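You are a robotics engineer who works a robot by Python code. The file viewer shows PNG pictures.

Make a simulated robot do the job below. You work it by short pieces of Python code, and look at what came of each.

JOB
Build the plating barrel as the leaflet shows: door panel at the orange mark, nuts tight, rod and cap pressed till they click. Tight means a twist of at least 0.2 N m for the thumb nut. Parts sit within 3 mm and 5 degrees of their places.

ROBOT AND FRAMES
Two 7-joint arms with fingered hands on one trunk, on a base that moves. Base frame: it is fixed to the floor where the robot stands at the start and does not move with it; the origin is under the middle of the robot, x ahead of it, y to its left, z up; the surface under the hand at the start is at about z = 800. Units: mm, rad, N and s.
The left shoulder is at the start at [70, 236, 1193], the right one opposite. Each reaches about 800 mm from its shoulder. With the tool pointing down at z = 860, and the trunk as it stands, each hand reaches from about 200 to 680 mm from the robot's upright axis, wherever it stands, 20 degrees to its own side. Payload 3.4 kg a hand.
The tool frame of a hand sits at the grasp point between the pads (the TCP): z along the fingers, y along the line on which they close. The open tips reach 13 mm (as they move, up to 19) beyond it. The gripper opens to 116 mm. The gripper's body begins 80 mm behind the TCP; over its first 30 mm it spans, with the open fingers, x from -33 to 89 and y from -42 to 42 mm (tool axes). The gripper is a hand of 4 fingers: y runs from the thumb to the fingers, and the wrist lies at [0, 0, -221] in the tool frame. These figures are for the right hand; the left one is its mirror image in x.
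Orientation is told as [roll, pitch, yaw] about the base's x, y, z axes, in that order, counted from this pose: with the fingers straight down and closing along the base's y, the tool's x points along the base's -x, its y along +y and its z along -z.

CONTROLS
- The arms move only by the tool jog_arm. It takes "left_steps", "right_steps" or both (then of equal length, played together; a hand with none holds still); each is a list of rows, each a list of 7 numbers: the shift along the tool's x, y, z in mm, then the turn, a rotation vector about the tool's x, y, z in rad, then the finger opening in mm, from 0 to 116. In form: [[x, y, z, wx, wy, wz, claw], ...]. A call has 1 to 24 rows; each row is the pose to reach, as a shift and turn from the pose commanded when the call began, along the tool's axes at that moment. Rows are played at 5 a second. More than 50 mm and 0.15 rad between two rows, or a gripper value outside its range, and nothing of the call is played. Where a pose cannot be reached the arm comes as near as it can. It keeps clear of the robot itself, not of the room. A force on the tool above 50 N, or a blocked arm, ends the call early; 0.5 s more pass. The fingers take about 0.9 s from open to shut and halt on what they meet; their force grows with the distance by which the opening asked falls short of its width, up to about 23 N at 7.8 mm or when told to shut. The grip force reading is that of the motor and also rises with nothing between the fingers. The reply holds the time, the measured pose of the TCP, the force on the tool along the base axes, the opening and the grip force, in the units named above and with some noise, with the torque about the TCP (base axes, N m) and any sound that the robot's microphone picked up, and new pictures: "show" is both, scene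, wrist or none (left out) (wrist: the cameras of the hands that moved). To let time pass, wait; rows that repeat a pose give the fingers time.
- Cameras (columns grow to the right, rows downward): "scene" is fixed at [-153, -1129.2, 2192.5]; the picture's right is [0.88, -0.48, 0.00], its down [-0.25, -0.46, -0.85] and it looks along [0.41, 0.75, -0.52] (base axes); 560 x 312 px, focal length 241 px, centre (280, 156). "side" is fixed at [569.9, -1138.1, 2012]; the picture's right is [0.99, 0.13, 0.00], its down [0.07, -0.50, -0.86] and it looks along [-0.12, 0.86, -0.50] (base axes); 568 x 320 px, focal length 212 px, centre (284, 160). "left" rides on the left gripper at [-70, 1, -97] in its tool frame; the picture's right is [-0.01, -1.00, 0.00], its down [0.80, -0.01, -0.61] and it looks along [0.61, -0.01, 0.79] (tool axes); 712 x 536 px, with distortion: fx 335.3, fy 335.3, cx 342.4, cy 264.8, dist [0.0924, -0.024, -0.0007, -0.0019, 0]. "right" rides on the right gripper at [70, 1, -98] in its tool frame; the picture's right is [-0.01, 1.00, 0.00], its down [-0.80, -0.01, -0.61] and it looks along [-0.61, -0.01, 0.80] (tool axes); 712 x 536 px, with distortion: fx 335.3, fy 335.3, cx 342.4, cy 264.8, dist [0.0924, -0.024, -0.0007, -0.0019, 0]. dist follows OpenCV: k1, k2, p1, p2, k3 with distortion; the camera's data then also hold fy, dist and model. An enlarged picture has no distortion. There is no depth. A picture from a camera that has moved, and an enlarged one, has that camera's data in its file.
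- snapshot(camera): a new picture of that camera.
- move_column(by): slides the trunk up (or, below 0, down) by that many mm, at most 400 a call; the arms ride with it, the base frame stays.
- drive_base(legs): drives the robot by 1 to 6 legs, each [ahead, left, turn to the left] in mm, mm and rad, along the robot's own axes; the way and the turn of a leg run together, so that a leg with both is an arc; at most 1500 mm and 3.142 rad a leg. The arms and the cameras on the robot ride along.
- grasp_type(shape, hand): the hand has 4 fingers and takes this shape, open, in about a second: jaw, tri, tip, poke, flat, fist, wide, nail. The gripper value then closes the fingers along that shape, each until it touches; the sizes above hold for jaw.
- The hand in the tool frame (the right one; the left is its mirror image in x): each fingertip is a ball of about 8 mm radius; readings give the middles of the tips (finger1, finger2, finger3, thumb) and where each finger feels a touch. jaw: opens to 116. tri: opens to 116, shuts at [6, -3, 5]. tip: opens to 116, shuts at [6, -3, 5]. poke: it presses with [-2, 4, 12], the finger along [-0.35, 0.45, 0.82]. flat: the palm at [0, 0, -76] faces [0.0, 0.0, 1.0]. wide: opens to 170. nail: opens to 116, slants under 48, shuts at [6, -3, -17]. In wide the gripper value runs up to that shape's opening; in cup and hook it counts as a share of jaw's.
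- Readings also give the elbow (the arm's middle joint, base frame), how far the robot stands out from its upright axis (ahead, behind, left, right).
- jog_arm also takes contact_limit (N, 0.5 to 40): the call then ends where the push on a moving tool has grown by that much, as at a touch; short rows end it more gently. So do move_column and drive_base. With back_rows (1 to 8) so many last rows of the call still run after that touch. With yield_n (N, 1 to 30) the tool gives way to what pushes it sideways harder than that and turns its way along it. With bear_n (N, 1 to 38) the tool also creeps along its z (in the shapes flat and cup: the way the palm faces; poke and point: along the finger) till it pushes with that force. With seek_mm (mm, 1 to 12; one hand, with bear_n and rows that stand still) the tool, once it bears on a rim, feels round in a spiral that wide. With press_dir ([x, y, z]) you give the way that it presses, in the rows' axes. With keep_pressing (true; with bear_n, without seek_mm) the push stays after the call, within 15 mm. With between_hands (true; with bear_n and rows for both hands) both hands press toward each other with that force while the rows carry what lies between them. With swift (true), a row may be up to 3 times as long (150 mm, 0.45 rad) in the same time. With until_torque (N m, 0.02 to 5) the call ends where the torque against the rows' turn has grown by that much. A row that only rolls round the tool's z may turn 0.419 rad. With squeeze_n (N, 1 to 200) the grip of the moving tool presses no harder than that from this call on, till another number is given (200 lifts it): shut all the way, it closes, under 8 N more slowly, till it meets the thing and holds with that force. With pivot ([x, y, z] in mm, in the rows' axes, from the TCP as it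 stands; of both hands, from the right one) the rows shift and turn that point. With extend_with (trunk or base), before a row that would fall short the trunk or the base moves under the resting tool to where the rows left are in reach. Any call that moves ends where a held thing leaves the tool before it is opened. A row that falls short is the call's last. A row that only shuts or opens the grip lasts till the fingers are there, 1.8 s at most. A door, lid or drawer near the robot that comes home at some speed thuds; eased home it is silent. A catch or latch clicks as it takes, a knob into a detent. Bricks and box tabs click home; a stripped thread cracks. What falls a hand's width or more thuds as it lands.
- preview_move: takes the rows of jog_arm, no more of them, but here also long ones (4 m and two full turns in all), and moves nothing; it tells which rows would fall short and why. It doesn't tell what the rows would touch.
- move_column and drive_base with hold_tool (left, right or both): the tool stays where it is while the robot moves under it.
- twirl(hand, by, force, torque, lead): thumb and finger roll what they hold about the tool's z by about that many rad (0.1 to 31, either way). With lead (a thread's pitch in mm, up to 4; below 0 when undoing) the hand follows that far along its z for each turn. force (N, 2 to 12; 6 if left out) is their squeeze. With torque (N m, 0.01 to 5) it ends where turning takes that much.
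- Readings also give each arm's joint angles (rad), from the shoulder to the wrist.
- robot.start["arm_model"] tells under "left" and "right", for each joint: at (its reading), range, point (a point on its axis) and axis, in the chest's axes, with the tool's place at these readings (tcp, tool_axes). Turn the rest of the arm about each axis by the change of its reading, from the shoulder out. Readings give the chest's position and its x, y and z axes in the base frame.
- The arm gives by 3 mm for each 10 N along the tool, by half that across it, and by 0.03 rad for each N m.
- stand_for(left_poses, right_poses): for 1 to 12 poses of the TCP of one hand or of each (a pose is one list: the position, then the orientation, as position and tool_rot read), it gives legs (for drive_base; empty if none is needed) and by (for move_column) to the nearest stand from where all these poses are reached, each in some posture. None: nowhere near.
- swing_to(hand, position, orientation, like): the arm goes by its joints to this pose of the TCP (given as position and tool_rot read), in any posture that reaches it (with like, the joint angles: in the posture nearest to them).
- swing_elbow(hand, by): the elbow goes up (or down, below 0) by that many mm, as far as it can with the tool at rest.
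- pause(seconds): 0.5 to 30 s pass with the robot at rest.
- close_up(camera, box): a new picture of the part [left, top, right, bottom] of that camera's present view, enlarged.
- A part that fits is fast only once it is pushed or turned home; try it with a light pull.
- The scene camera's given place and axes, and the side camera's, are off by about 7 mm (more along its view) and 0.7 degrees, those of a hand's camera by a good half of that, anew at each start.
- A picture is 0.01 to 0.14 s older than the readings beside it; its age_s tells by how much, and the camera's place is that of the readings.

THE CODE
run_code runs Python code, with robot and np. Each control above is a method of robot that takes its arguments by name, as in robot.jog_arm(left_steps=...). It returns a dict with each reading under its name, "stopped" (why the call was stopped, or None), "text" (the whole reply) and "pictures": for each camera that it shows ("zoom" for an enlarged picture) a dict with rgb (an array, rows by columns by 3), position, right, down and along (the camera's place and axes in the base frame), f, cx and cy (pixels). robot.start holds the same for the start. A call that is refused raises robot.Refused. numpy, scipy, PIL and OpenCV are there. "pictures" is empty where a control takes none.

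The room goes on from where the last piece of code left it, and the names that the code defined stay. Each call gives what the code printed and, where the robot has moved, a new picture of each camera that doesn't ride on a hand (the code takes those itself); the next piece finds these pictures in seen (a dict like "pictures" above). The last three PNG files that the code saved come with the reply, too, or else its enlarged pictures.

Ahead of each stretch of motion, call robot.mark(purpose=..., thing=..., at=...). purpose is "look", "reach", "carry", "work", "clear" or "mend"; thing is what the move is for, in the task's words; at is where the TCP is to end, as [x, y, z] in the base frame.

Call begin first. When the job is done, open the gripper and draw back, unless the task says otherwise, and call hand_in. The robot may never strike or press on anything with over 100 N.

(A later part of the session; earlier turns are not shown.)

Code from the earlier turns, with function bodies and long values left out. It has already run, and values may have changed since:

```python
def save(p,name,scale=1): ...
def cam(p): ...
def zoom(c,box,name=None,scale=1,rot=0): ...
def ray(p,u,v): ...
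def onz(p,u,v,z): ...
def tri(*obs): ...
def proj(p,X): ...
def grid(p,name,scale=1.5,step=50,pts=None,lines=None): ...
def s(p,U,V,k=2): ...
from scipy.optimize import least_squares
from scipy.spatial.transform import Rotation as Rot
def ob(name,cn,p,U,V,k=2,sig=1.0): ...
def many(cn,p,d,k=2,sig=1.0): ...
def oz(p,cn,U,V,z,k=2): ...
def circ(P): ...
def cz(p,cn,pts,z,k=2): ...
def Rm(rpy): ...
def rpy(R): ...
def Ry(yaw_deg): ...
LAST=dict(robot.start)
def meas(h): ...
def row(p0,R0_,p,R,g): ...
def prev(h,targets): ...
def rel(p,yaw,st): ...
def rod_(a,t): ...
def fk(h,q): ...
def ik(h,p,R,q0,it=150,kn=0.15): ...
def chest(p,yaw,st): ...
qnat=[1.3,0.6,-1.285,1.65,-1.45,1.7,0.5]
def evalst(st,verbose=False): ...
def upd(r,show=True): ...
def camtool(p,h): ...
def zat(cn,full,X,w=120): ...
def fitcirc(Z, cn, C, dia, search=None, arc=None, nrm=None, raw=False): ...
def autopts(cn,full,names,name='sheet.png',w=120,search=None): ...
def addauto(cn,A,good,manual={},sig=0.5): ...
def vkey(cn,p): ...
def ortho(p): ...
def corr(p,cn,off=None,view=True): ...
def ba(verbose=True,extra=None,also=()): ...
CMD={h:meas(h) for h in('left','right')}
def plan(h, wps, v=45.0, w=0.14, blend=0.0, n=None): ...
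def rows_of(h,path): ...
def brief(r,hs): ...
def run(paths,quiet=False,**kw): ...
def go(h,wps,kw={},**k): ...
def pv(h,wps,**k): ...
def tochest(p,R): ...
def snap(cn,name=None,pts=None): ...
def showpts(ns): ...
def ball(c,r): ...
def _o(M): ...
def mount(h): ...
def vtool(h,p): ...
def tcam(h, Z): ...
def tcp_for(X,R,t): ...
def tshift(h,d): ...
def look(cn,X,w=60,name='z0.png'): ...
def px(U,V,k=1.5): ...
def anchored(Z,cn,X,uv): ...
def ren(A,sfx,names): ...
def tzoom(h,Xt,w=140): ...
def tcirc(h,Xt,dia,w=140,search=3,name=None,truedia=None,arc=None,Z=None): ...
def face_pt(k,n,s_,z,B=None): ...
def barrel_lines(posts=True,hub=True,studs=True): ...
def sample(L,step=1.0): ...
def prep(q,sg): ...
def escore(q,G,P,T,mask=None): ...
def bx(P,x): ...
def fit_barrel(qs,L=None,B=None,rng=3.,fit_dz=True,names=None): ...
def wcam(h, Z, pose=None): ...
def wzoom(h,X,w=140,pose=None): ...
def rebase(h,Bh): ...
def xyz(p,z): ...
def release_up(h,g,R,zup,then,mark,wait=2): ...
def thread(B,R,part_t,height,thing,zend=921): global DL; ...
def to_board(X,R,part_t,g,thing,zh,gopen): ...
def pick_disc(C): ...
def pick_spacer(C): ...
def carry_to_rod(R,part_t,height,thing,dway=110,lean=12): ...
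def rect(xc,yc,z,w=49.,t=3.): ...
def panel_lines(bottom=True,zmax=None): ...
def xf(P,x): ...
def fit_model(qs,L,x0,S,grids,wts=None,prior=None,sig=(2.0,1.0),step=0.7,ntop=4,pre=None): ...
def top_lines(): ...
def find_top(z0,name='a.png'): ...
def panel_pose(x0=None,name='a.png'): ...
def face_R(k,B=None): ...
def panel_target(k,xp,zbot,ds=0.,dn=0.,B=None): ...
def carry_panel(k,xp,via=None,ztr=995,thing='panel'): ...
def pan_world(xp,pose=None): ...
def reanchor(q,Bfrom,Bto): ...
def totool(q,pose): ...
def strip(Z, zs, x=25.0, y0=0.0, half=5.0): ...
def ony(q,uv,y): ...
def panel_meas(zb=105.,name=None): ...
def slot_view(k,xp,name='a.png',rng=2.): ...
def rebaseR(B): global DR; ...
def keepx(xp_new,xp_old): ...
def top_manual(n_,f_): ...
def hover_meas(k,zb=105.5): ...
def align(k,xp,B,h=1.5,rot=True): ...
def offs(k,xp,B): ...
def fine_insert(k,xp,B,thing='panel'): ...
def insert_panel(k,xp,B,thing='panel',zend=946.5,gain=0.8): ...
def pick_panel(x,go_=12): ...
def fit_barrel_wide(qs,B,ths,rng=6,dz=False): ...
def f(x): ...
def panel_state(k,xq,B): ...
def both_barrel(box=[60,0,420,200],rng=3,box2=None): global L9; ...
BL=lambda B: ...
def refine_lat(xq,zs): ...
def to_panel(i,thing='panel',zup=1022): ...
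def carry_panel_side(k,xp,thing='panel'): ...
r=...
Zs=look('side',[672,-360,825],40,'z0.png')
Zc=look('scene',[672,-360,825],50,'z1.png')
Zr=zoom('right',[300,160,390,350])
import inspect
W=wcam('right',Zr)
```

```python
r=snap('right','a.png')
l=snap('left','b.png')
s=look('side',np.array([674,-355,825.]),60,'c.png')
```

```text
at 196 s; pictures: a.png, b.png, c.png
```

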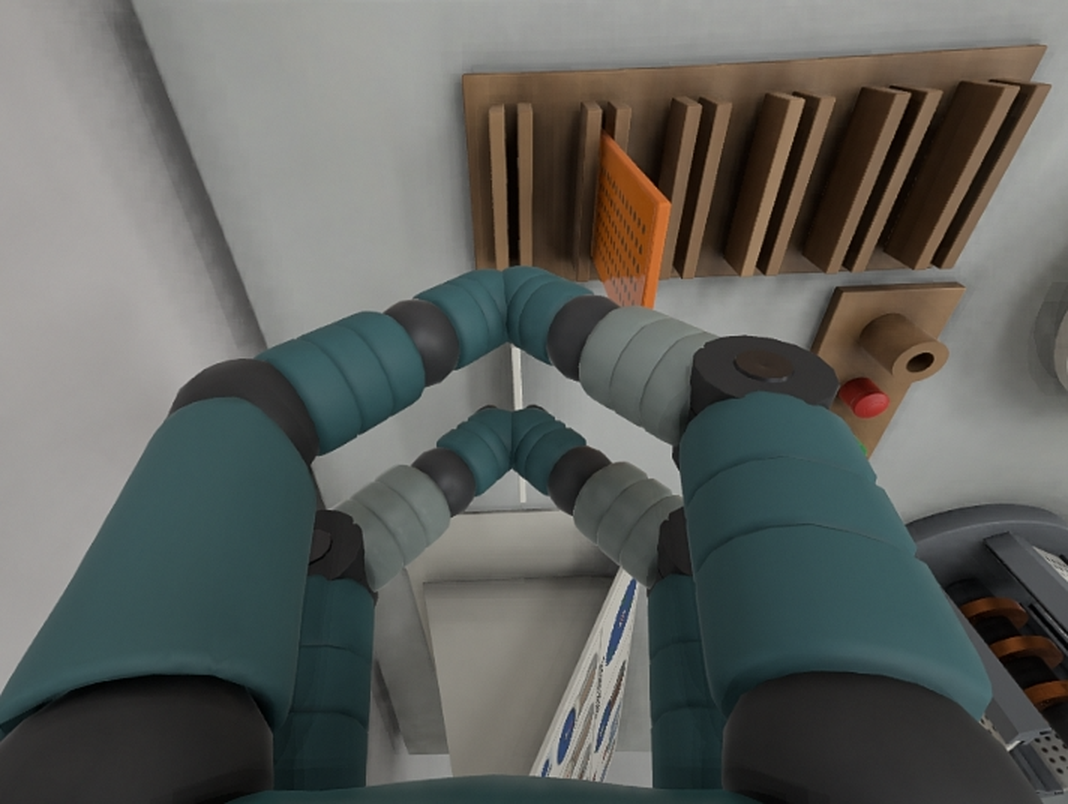

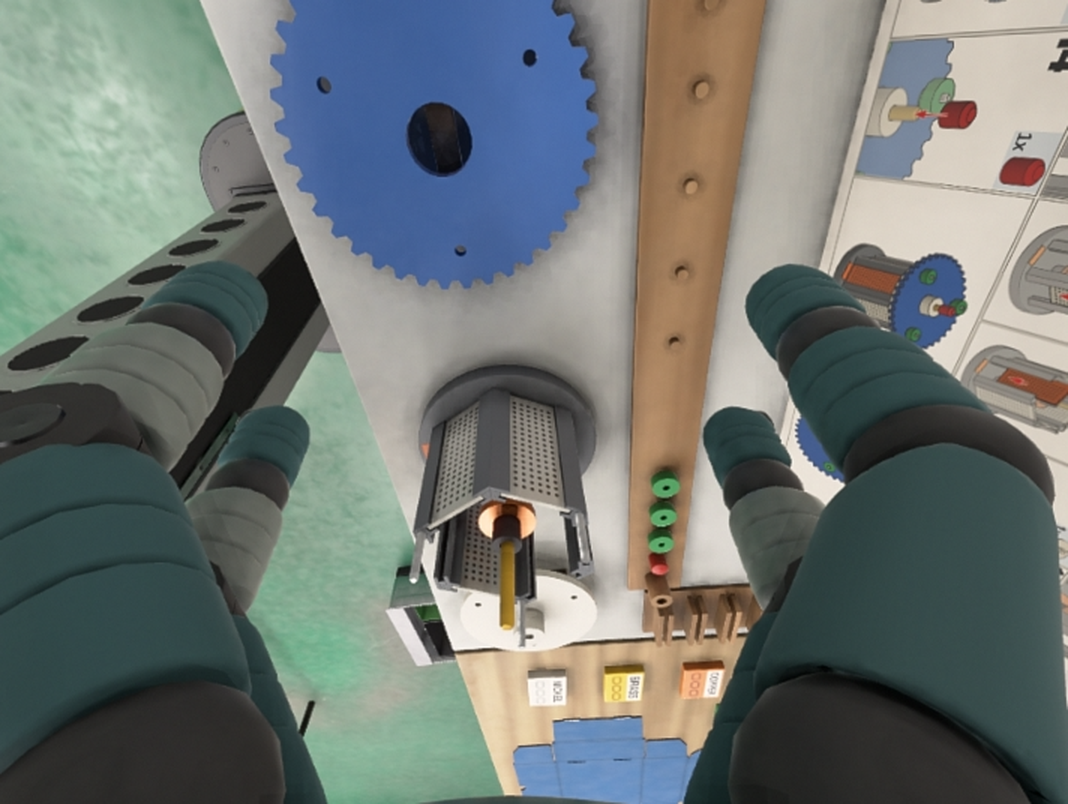

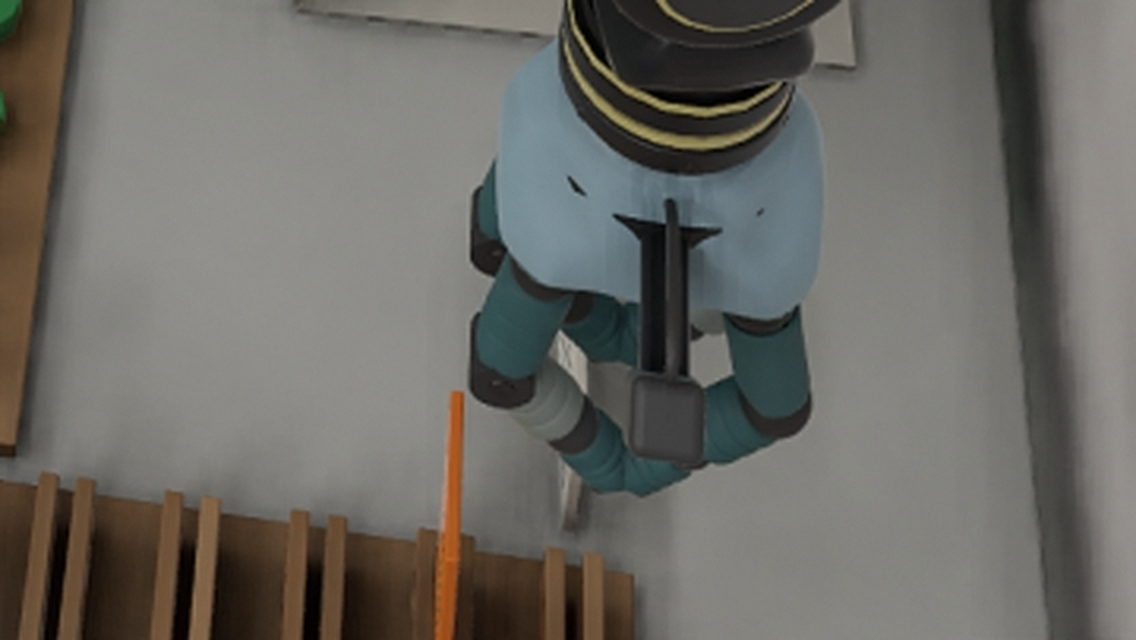

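```python
try:
    print(onz(corr(Zs,'side'),*px(581,616,2),800))
    C=corr(Zc,'scene')
    print(onz(C,*px(436,222,2),800),onz(C,*px(480,140,2),850),onz(C,*px(690,368,2),850))
except Exception as e: print('err',e)
import dis
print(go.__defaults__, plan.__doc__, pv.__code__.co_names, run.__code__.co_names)
R0=Ry(90.8)
print(pv('right',[(np.array([674.1,-383,895.]),R0,18,45),(np.array([674.1,-383,842.]),R0,18,30)]))
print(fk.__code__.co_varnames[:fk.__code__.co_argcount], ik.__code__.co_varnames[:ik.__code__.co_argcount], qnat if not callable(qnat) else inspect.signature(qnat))
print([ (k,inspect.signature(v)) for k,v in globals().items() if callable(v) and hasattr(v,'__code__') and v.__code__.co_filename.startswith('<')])
```

```text
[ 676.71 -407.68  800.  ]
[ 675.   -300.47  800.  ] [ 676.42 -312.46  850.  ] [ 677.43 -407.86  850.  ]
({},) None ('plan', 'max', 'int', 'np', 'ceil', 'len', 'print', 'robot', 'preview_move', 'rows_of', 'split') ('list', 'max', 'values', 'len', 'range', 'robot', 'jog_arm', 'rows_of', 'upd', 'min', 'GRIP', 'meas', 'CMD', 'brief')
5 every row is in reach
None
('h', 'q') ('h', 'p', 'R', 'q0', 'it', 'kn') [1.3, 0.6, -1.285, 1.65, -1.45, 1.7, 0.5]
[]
at 196 s; pictures: scene, side
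```

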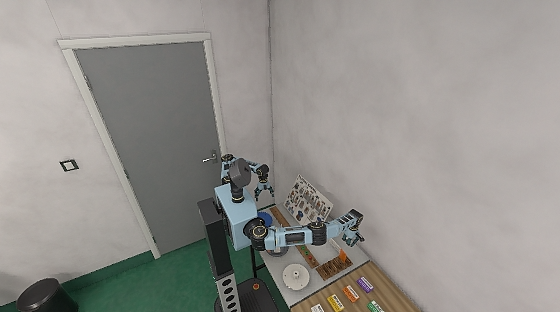

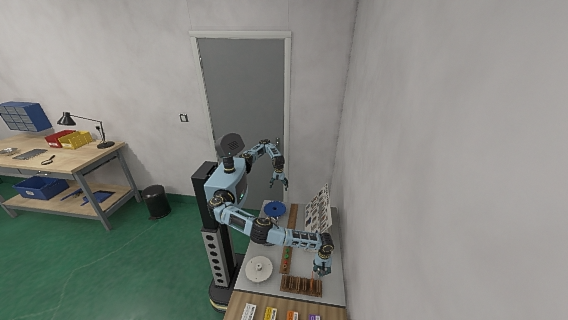

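```python
R0=Ry(90.8)
robot.mark(purpose='mend',thing='fallen white panel',at=[674.1,-381,842])
r=go('right',[(np.array([674.5,-420,935.]),R0,22,40),(np.array([674.1,-383,895.]),R0,22,35),(np.array([674.1,-381,870.]),R0,22,14)],kw=dict(squeeze_n=8),blend=0.5)
Z=tcam('right',zoom('right',[200,60,490,278]))
grid(Z,'a.png',1.5,0,lines=[np.array([[29,0,20],[-80,0,20.]]),np.array([[29,0,70],[29,0,20.]])])
snap('right','b.png');print(r['right_fingertips'])
```

```text
right p [674.3, -381.5, 871.6] rot [-0.29, -0.06, 90.76] F [0.7, 0.4, 0.2] T [-0.02, 0.03, 0.01] w 21.3 gf 0.1 q [1.426, 0.281, -2.018, 0.628, -1.246, 1.168, 0.298]
  > right joints allow a turn about the tool's z of: [2.793, -3.316]
[[19.0, 19.1, 4.6], [-18.6, 19.0, 3.7], [-19.2, -18.9, 5.4], [18.5, -18.8, 4.9]]
at 197 s; pictures: scene, side, a.png, b.png
```

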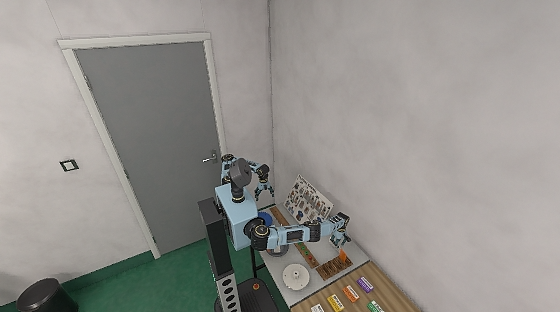

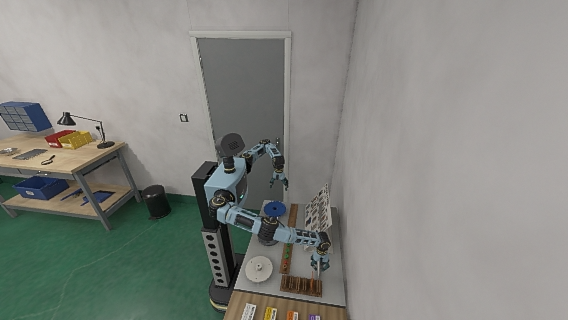

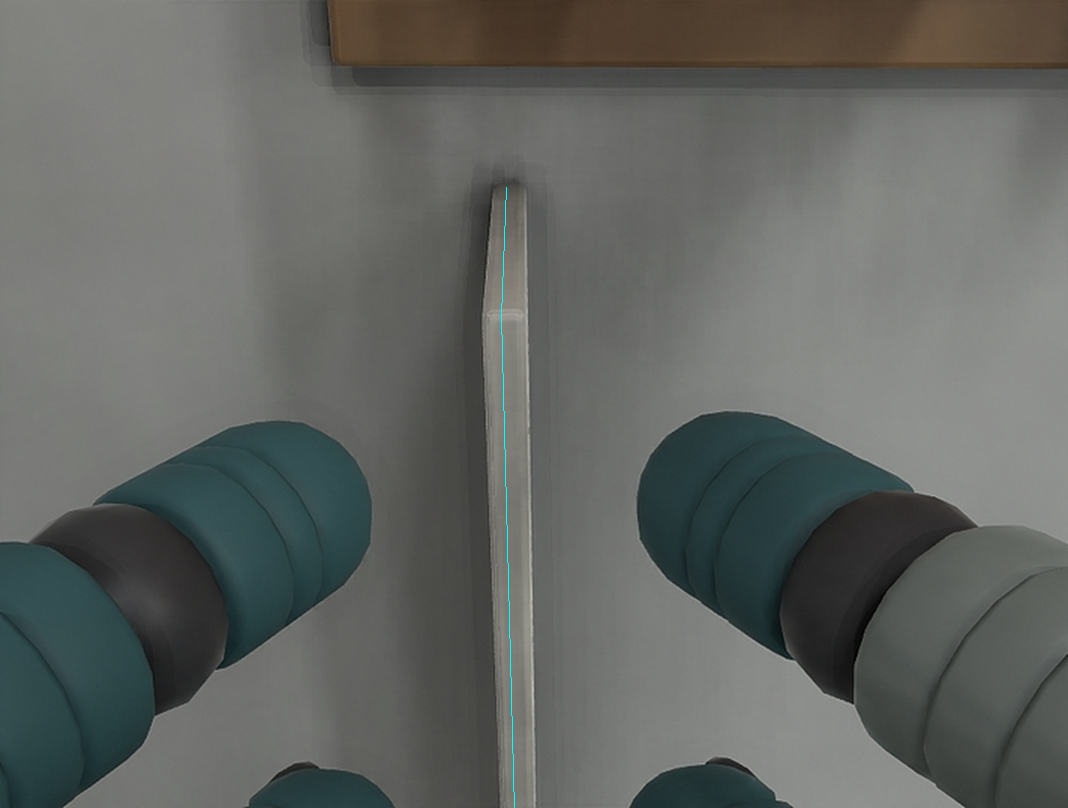

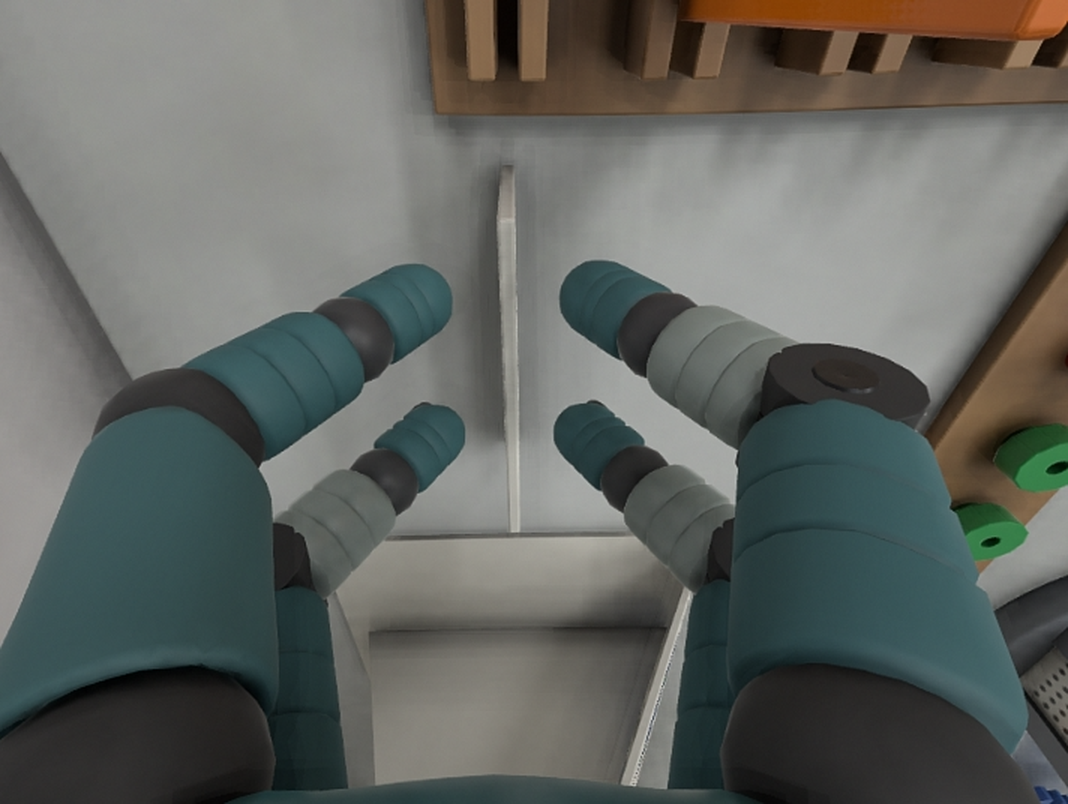

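```python
Zt=tcam('right',zoom('right',[200,60,490,278])); Zf=tcam('right',zoom('right',[290,300,400,382]))
print(onz(Zt,*px(505,315),20.5),onz(Zt,*px(510,183),70.5))
p=np.array([673.9,-381,841.5])
r=run({'right':[(p+[0,0,16],R0,16),(p+[0,0,5],R0,12),(p,R0,10),(p,R0,0),(p,R0,0),(p,R0,0)]},squeeze_n=8)
print(r['right_fingertips']); snap('right','b.png');
```

```text
[28.84  0.34 20.5 ] [29.32  0.52 70.5 ]
right p [673.9, -380.4, 840.7] rot [-0.29, 0.06, 90.76] F [-0.5, -0.1, -1.3] T [-0.02, 0.01, 0.02] w 2.3 gf 8.1 q [1.328, 0.188, -2.0, 0.433, -1.232, 1.15, 0.211]
  > left_mean force: [0.05, -0.07, 0.0]
  > right_mean force: [0.02, 0.1, 0.24]
  > right_touch: [[19.8, 2.2, 4.0], [-19.1, 2.1, 4.1], [-19.1, -2.4, 4.0], [19.1, -2.4, 3.4]]
  > right joints allow a turn about the tool's z of: [2.967, -3.142]
[[18.6, 7.8, 3.8], [-19.0, 7.7, 3.8], [-19.0, -6.9, 4.0], [19.9, -8.0, 4.2]]
at 200 s; pictures: scene, side, b.png
```

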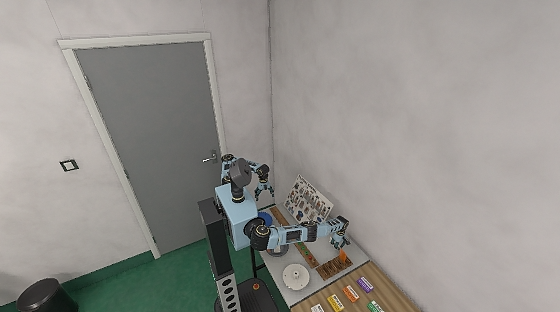

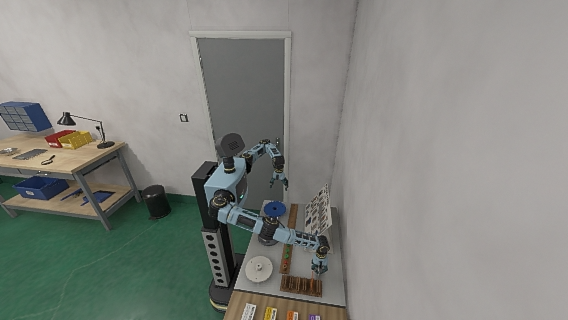

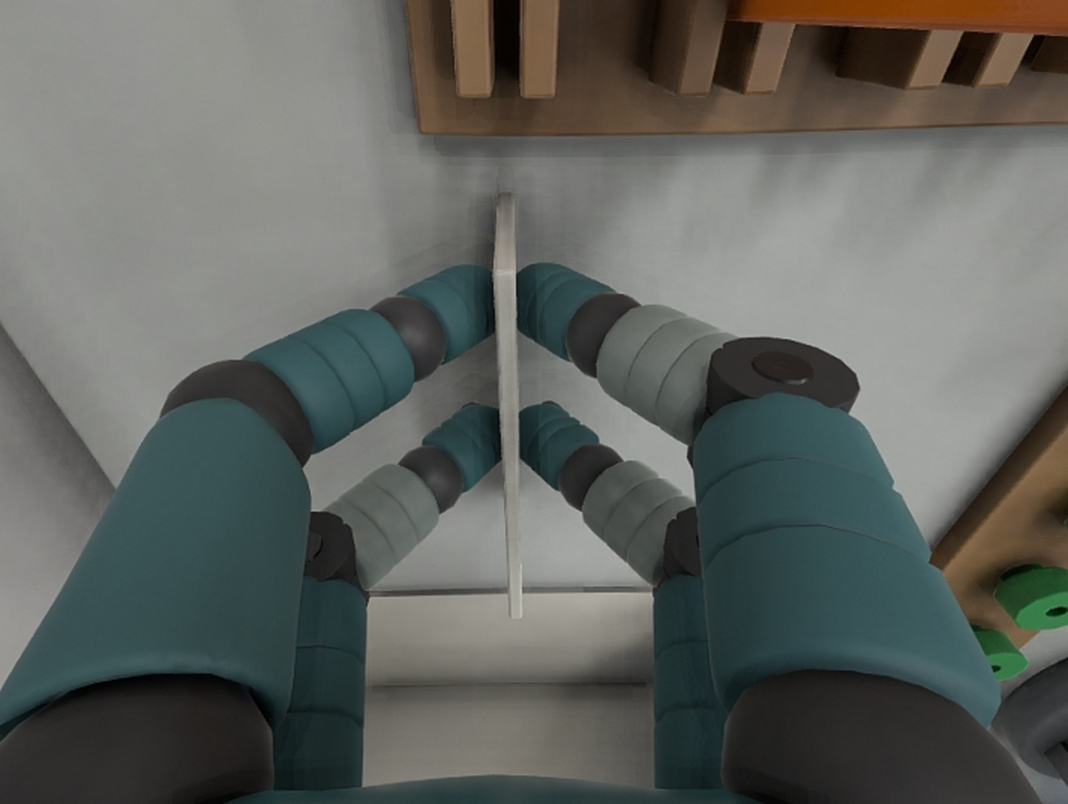

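```python
Zt=tcam('right',zoom('right',[270,110,410,216],'a.png',1.5)); Zf=tcam('right',zoom('right',[280,340,410,438],'b.png',1.5))
def leanR(yaw,deg): return Rot.from_euler('x',deg,degrees=True).as_matrix()@Ry(yaw)
RH=leanR(90,45); print(RH[:,0],RH[:,2])
PHO=np.array([470,-190,985.])
RLrel=np.array([[0,0,-1],[0,1,0],[1,0,0.]]).T
RL=RH@RLrel; print(RL, np.linalg.det(RL))
PL=PHO+RH@np.array([-72.5,0,16]); print(PL)
wr=[(np.array([674,-381,872.]),R0,0,14),(np.array([650,-375,912.]),R0,0,30),(np.array([540,-310,955.]),leanR(90,22),0,40),(PHO,RH,0,35)]
pv('right',wr)
wl=[(PL-45*RL[:,2],RL,26,35),(PL,RL,20,20)]
pv('left',wl)
T5=face_pt(5,55,0,1040)
pv('left',wl+[(T5,Ry(32),0,35),(xyz(T5,943),Ry(32),0,30)])
```

```text
[-0.   -0.71 -0.71] [ 0.    0.71 -0.71]
[[ 0.   -1.   -0.  ]
 [-0.71  0.   -0.71]
 [ 0.71  0.   -0.71]] 1.0
[ 470.   -127.42 1024.95]
12 every row is in reach
9 every row is in reach
21 every row is in reach
at 200 s; pictures: scene, side, a.png, b.png
```

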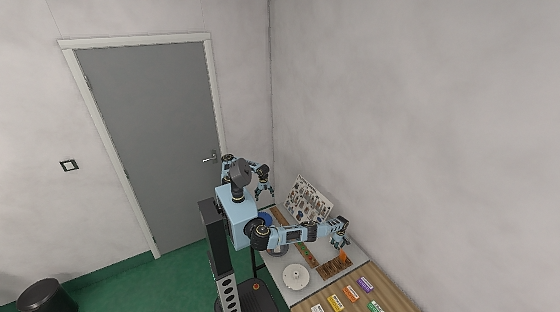

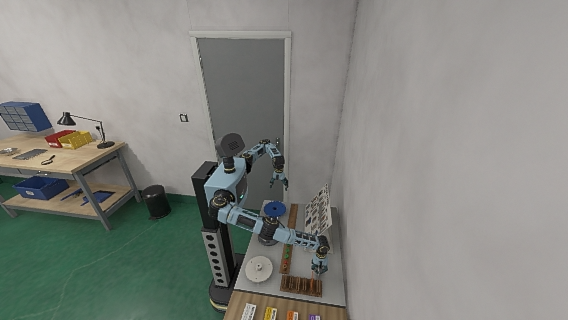

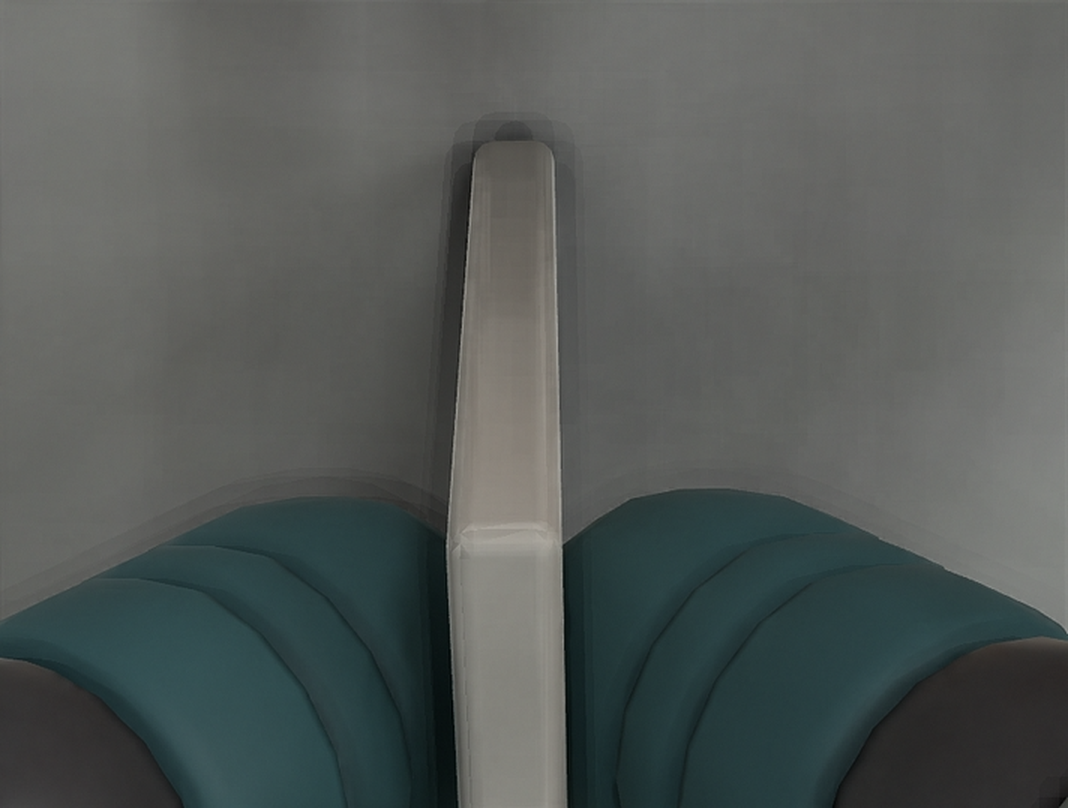

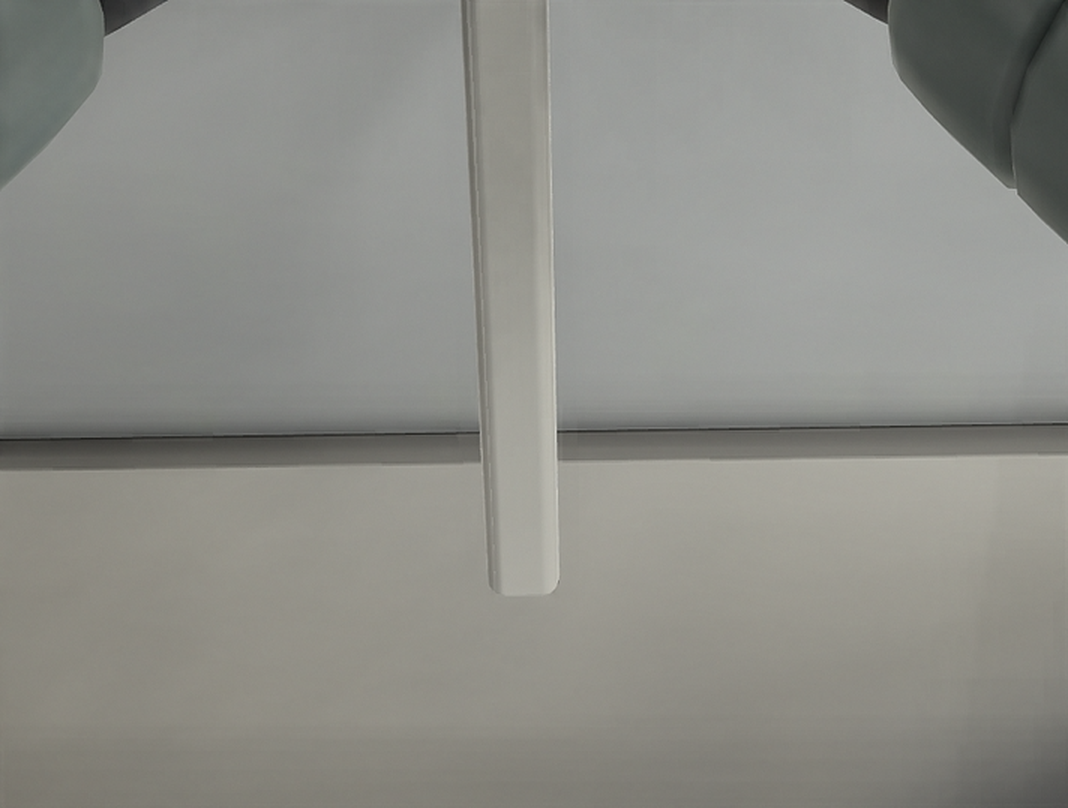

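```python
def pfit(obs,x0):
    # obs: (cam,uv,(a,b)) with corner = o + a*A + b*Bv in the right tool's xz plane
    def res(x):
        A=np.array([-np.cos(x[2]),0,np.sin(x[2])]); Bv=np.array([np.sin(x[2]),0,np.cos(x[2])]); o=np.array([x[0],0,x[1]])
        return [proj(q,o+a*A+b*Bv)[0][1]-uv[1] for q,uv,(a,b) in obs]+[x[2]*30]
    s=least_squares(res,x0); return s.x,s.fun
print(pfit([(Zt,px(505,535),(0.3,0.3)),(Zt,px(514,141),(0.3,49.6)),(Zf,px(524,596),(108.7,0.3))],[29,-9,0]))
robot.mark(purpose='mend',thing='fallen white panel',at=PHO.tolist())
pr=plan('right',wr,blend=0.6,n=15); pl=plan('left',[(PL-45*RL[:,2],RL,26,35)],n=15)
r=run({'right':pr,'left':pl},squeeze_n=8)
snap('right','a.png');snap('left','b.png');
```

```text
(array([ 31.51, -14.52,  -0.01]), array([ 0.  , -0.  , -0.  , -0.16]))
right p [470.1, -187.7, 984.1] rot [0.0, -45.26, 89.9] F [0.6, -0.3, 0.0] T [-0.01, 0.01, -0.01] w 2.3 gf 8.1 q [1.546, 0.908, -1.916, 2.0, -1.161, 0.588, 0.742]
left p [470.9, -93.7, 1056.6] rot [0.11, 44.63, 90.18] F [0.2, 0.1, 0.8] T [0.02, 0.01, 0.01] w 24.7 gf 0.1 q [1.178, 1.044, -1.267, 2.08, -1.295, 0.986, 0.876]
  > right_touch: [[19.7, 2.1, 4.8], [-19.6, 2.0, 3.7], [-18.6, -2.6, 4.3], [18.7, -1.6, 3.8]]
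  > left joints allow a turn about the tool's z of: [3.84, -2.094]
  > right joints allow a turn about the tool's z of: [3.142, -3.84]
at 205 s; pictures: scene, side, a.png, b.png
```

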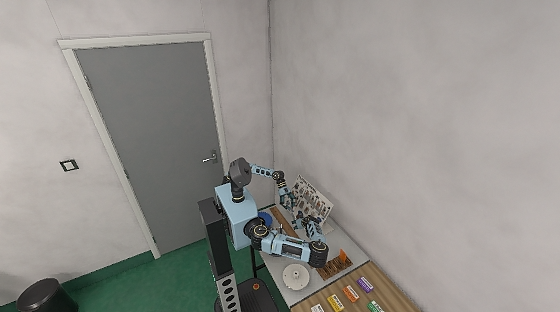

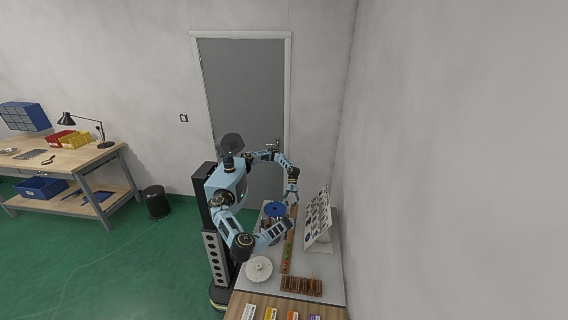

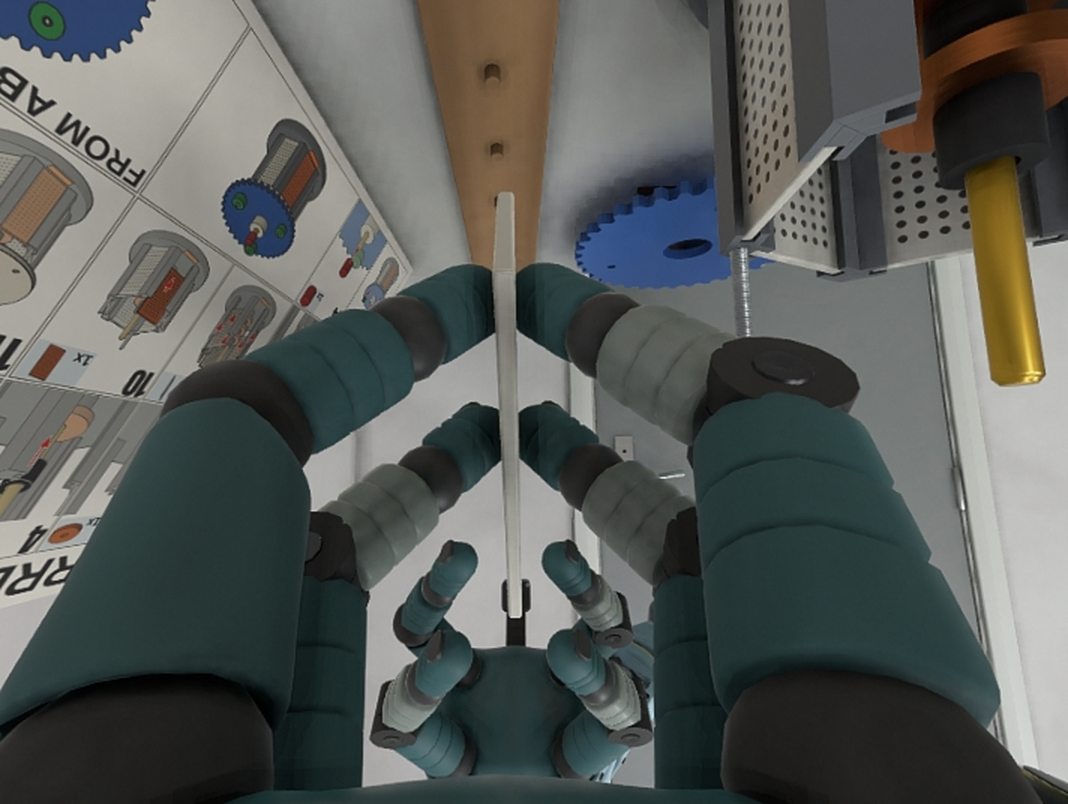

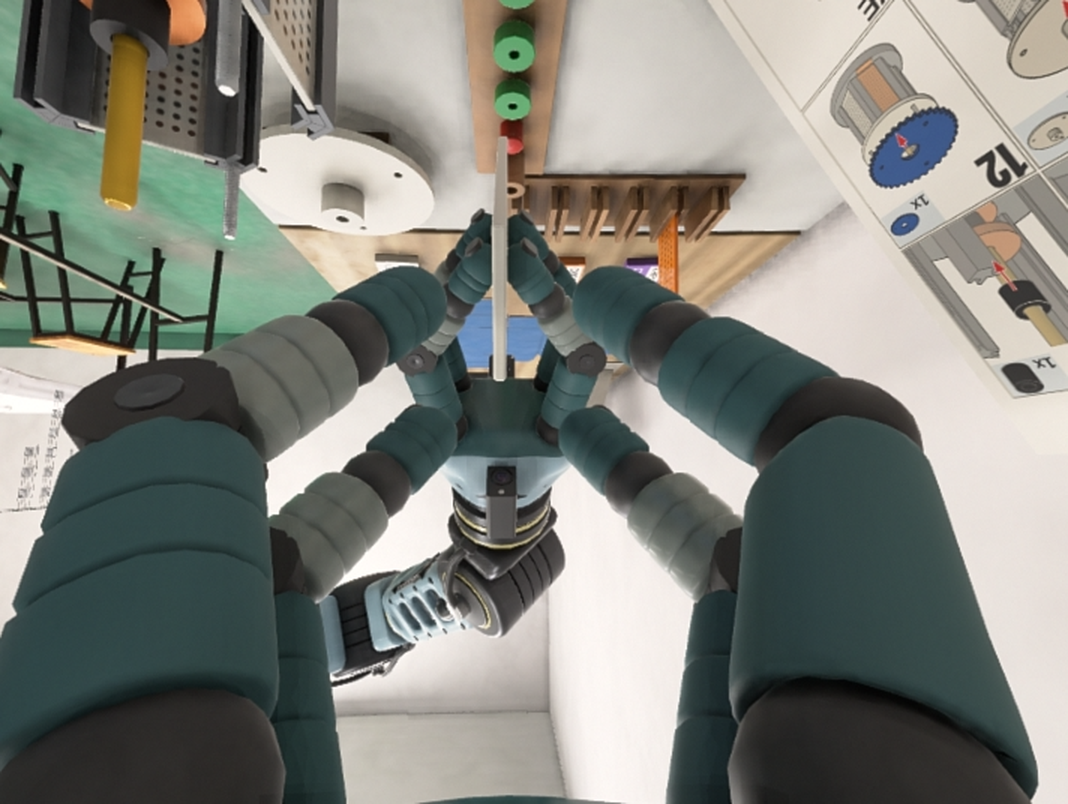

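```python
La=tcam('left',zoom('left',[265,75,405,181],'a.png',1.5)); Lb=tcam('left',zoom('left',[265,165,405,271],'b.png',1.5))
Zf2=tcam('right',zoom('right',[280,340,410,438],'c.png',1.5))
for X in [(-25,0,38),(25,0,38),(-25,0,147)]:
    print(X,(proj(La,np.array(X,float))+.5)*1.5,(proj(Lb,np.array(X,float))+.5)*1.5)
```

```text
(-25, 0, 38) [[560.99 548.06]] [[ 561.45 -122.99]]
(25, 0, 38) [[ 557.33 1345.79]] [[557.81 670.25]]
(-25, 0, 147) [[560.53 124.32]] [[ 560.99 -544.35]]
at 205 s; pictures: a.png, b.png, c.png
```

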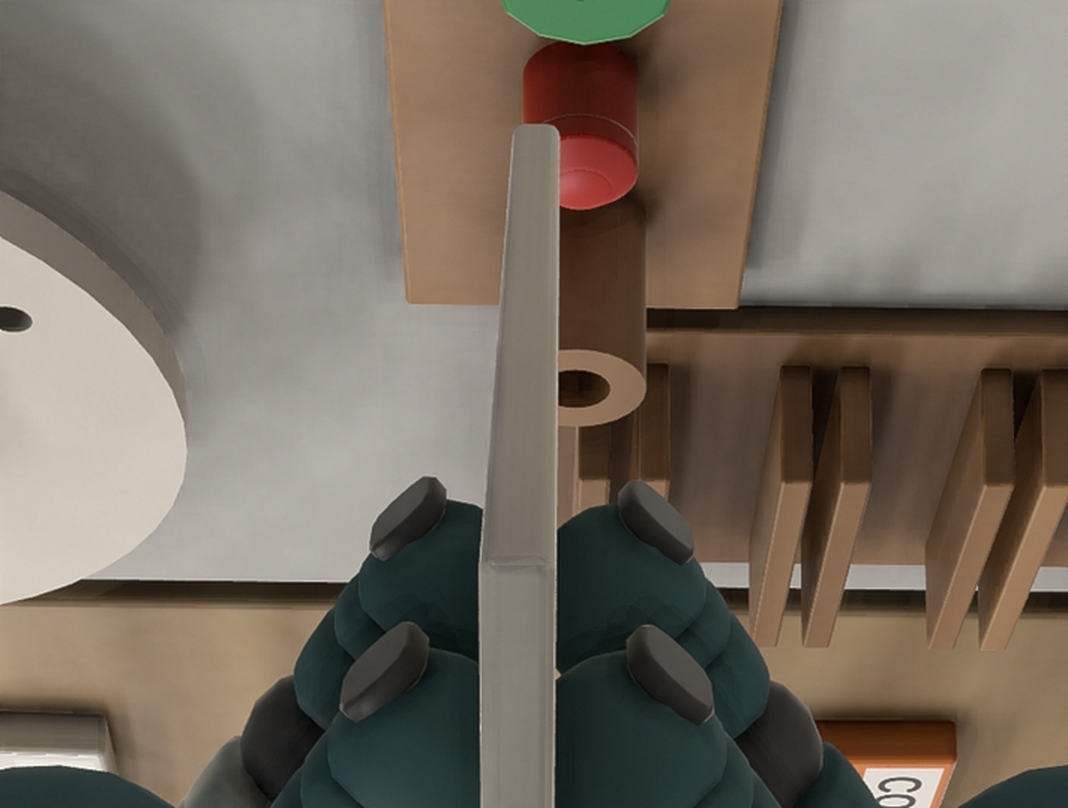

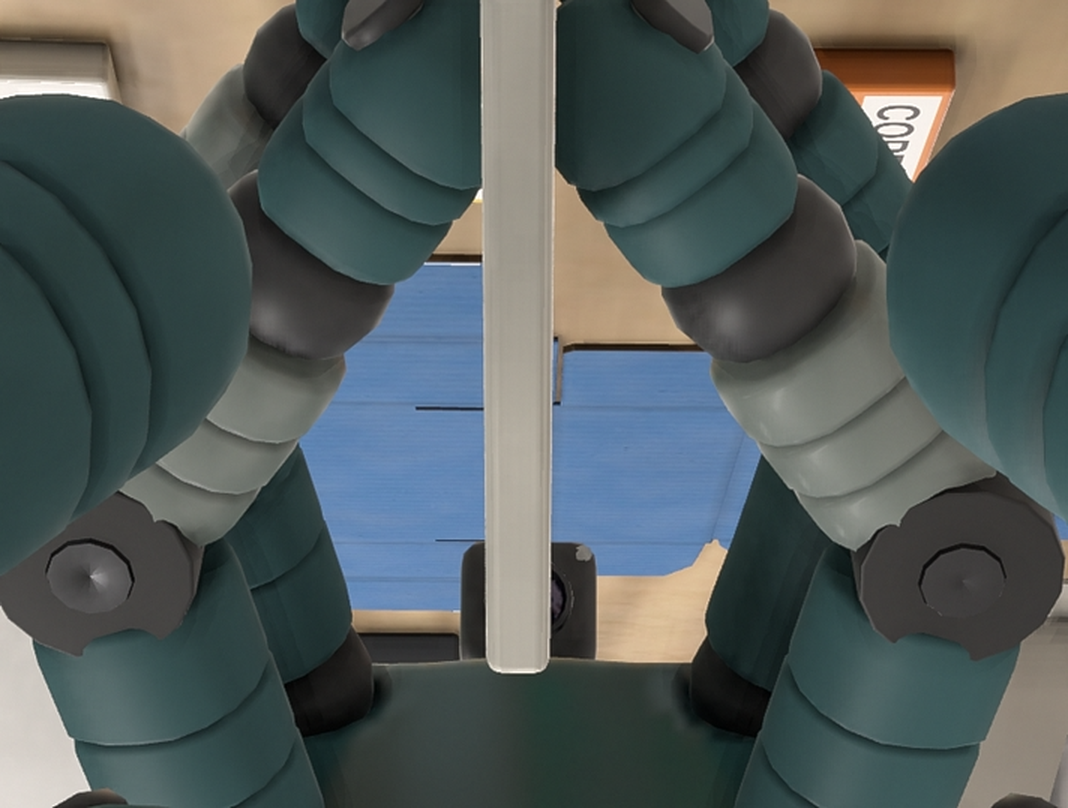

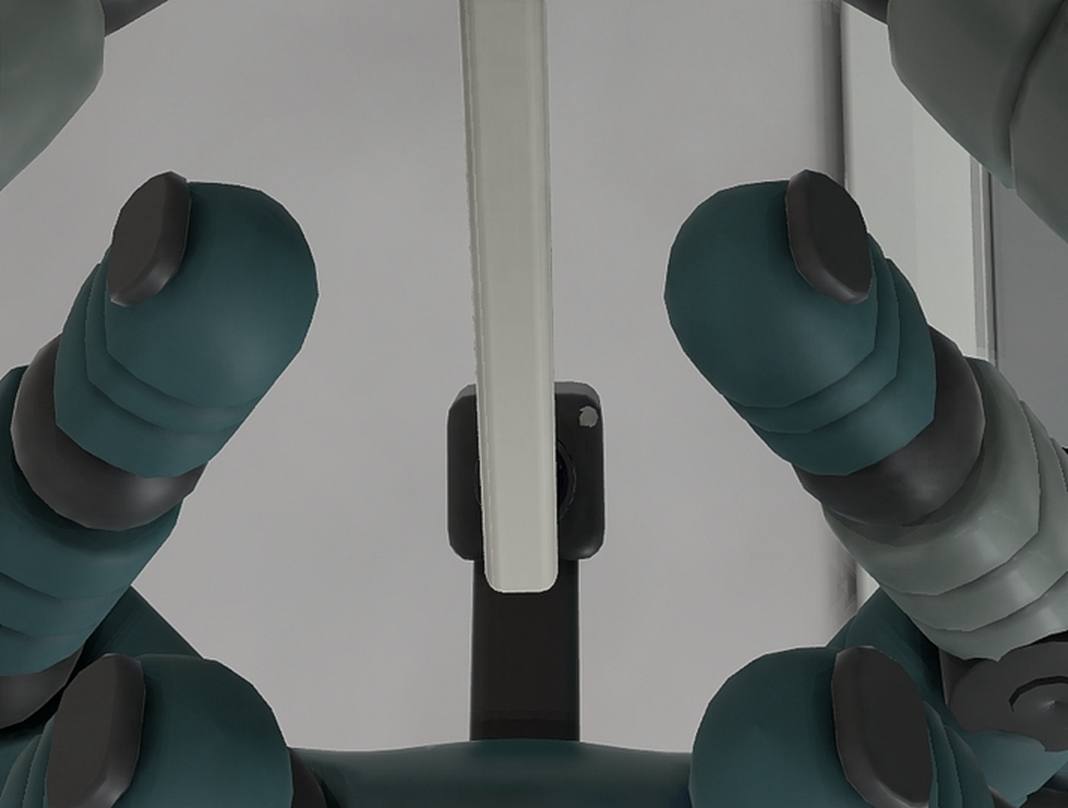

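```python
def lfit(obs,x0,pw=30):
    def res(x):
        xp=np.array([x[0],x[1],x[2],x[3],x[4],x[5]]); out=[]
        for q,uv,P in obs: out+=list(proj(q,xf(np.array([P],float),xp))[0]-uv)
        return out+[x[4]*pw]
    s=least_squares(res,x0); print(np.round(s.x[:3],2),np.round(np.degrees(s.x[3:]),2),np.round(s.fun,1)); return s.x
xl=lfit([(La,px(518,562),(-24.6,0,0.3)),(La,px(536,124),(-24.7,0,108.7)),(Lb,px(518,673),(24.7,0,0.3))],[0,2,38,0,0,0],pw=300)
robot.mark(purpose='mend',thing='fallen white panel',at=PL.tolist())
R=CMD['left'][1]; p=tshift('left',[xl[0],xl[1]+0.2,xl[2]+7])
r=run({'left':[(p-26*R[:,2],R,20),(p-10*R[:,2],R,14),(p-2*R[:,2],R,10),(p,R,10)]},squeeze_n=8)
La=tcam('left',zoom('left',[200,60,490,278],'a.png',1.5))
grid(La,'a.png',1.5,0,lines=[np.array([[-25,0,102],[-25,0,-7],[25,0,-7.]])]); snap('right','b.png');
```

```text
[-0.04  2.32 36.7 ] [ 0.07 -0.26  0.36] [ 0.  -0.4 -0.   0.4 -0.   0.2 -1.4]
left p [468.4, -123.8, 1026.1] rot [0.11, 44.63, 90.18] F [0.9, 0.2, -0.1] T [0.01, 0.02, 0.01] w 9.8 gf 0.1 q [1.14, 0.942, -1.328, 2.053, -1.415, 0.915, 0.937]
  > right_touch: [[19.0, 1.2, 3.9], [-19.5, 2.0, 4.3], [-18.6, -1.0, 3.7], [19.5, -2.2, 4.3]]
  > left joints allow a turn about the tool's z of: [3.84, -2.094]
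at 206 s; pictures: scene, side, a.png, b.png
```

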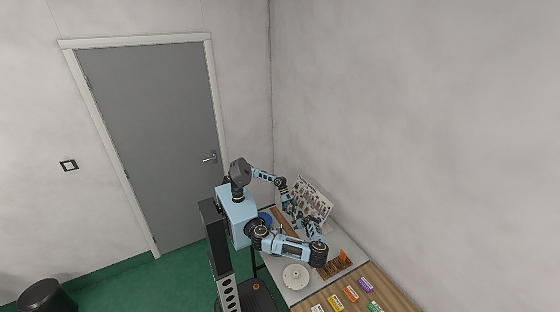

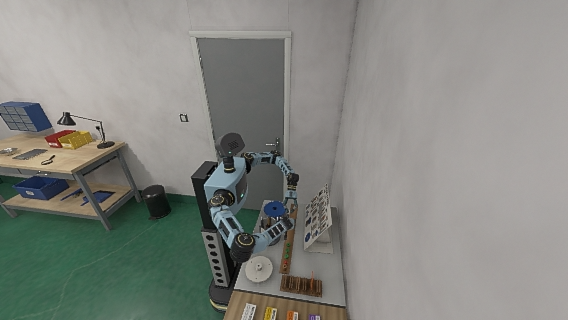

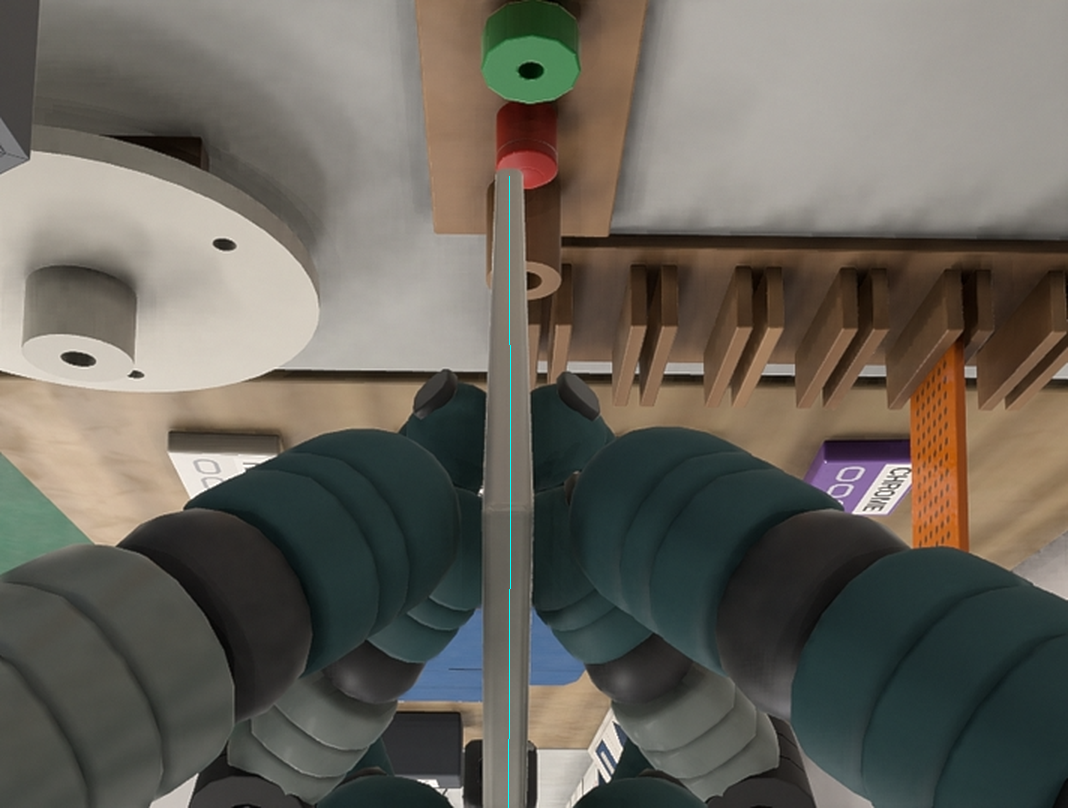

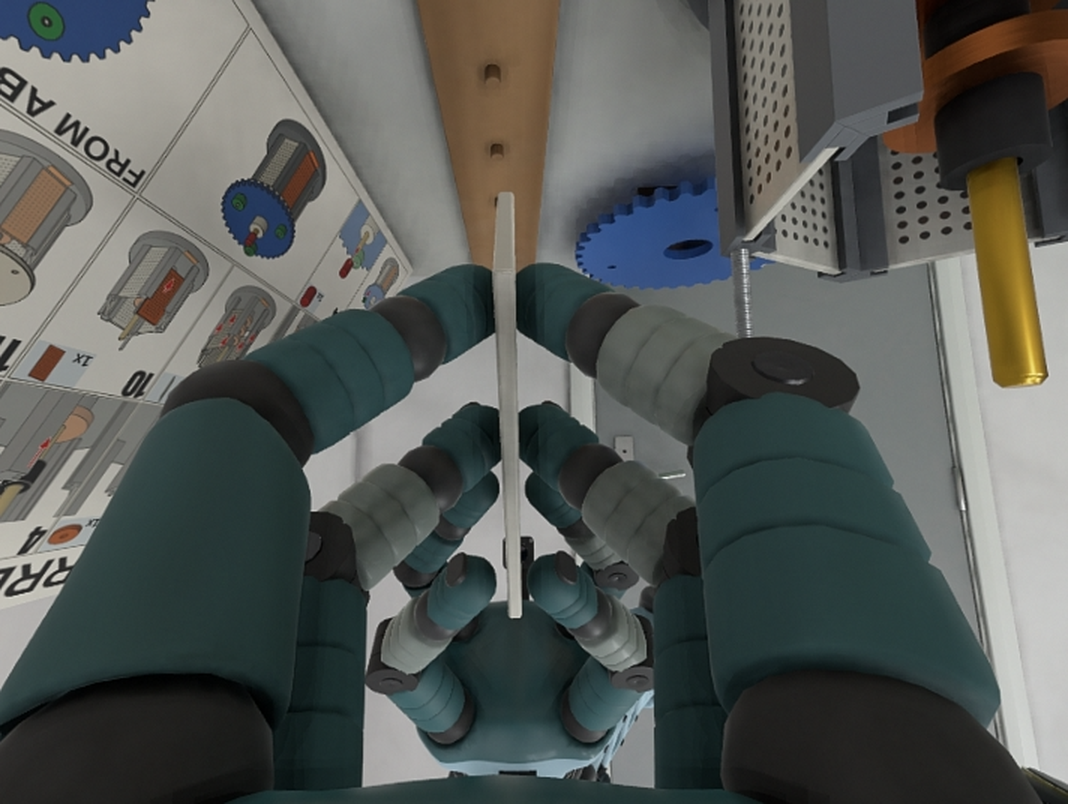

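```python
p,R=CMD['left']
r=run({'left':[(p,R,0),(p,R,0)]},squeeze_n=8); print(r['left_fingertips'])
La=tcam('left',zoom('left',[200,60,490,278],'a.png',1.5))
```

```text
left p [468.1, -123.9, 1026.0] rot [0.11, 44.63, 90.18] F [-0.5, -0.1, 0.1] T [0.02, -0.01, -0.04] w 0.3 gf 8.2 q [1.14, 0.942, -1.328, 2.053, -1.415, 0.915, 0.937]
  > left_mean force: [-0.19, 0.06, 0.03]
  > left_touch: [[-18.2, 2.2, 4.6], [18.3, 1.5, 4.2], [18.5, -2.2, 3.3], [-18.9, -1.7, 4.0]]
  > right_mean force: [0.05, 0.23, -0.13]
  > right_touch: [[18.7, 2.8, 4.0], [-18.6, 2.5, 3.7], [-19.5, -2.5, 2.8], [18.6, -0.9, 4.3]]
  > left joints allow a turn about the tool's z of: [3.84, -2.094]
[[-19.2, 8.6, 5.2], [19.2, 6.8, 3.3], [18.9, -7.9, 4.6], [-19.1, -6.9, 3.5]]
at 207 s; pictures: scene, side, a.png
```

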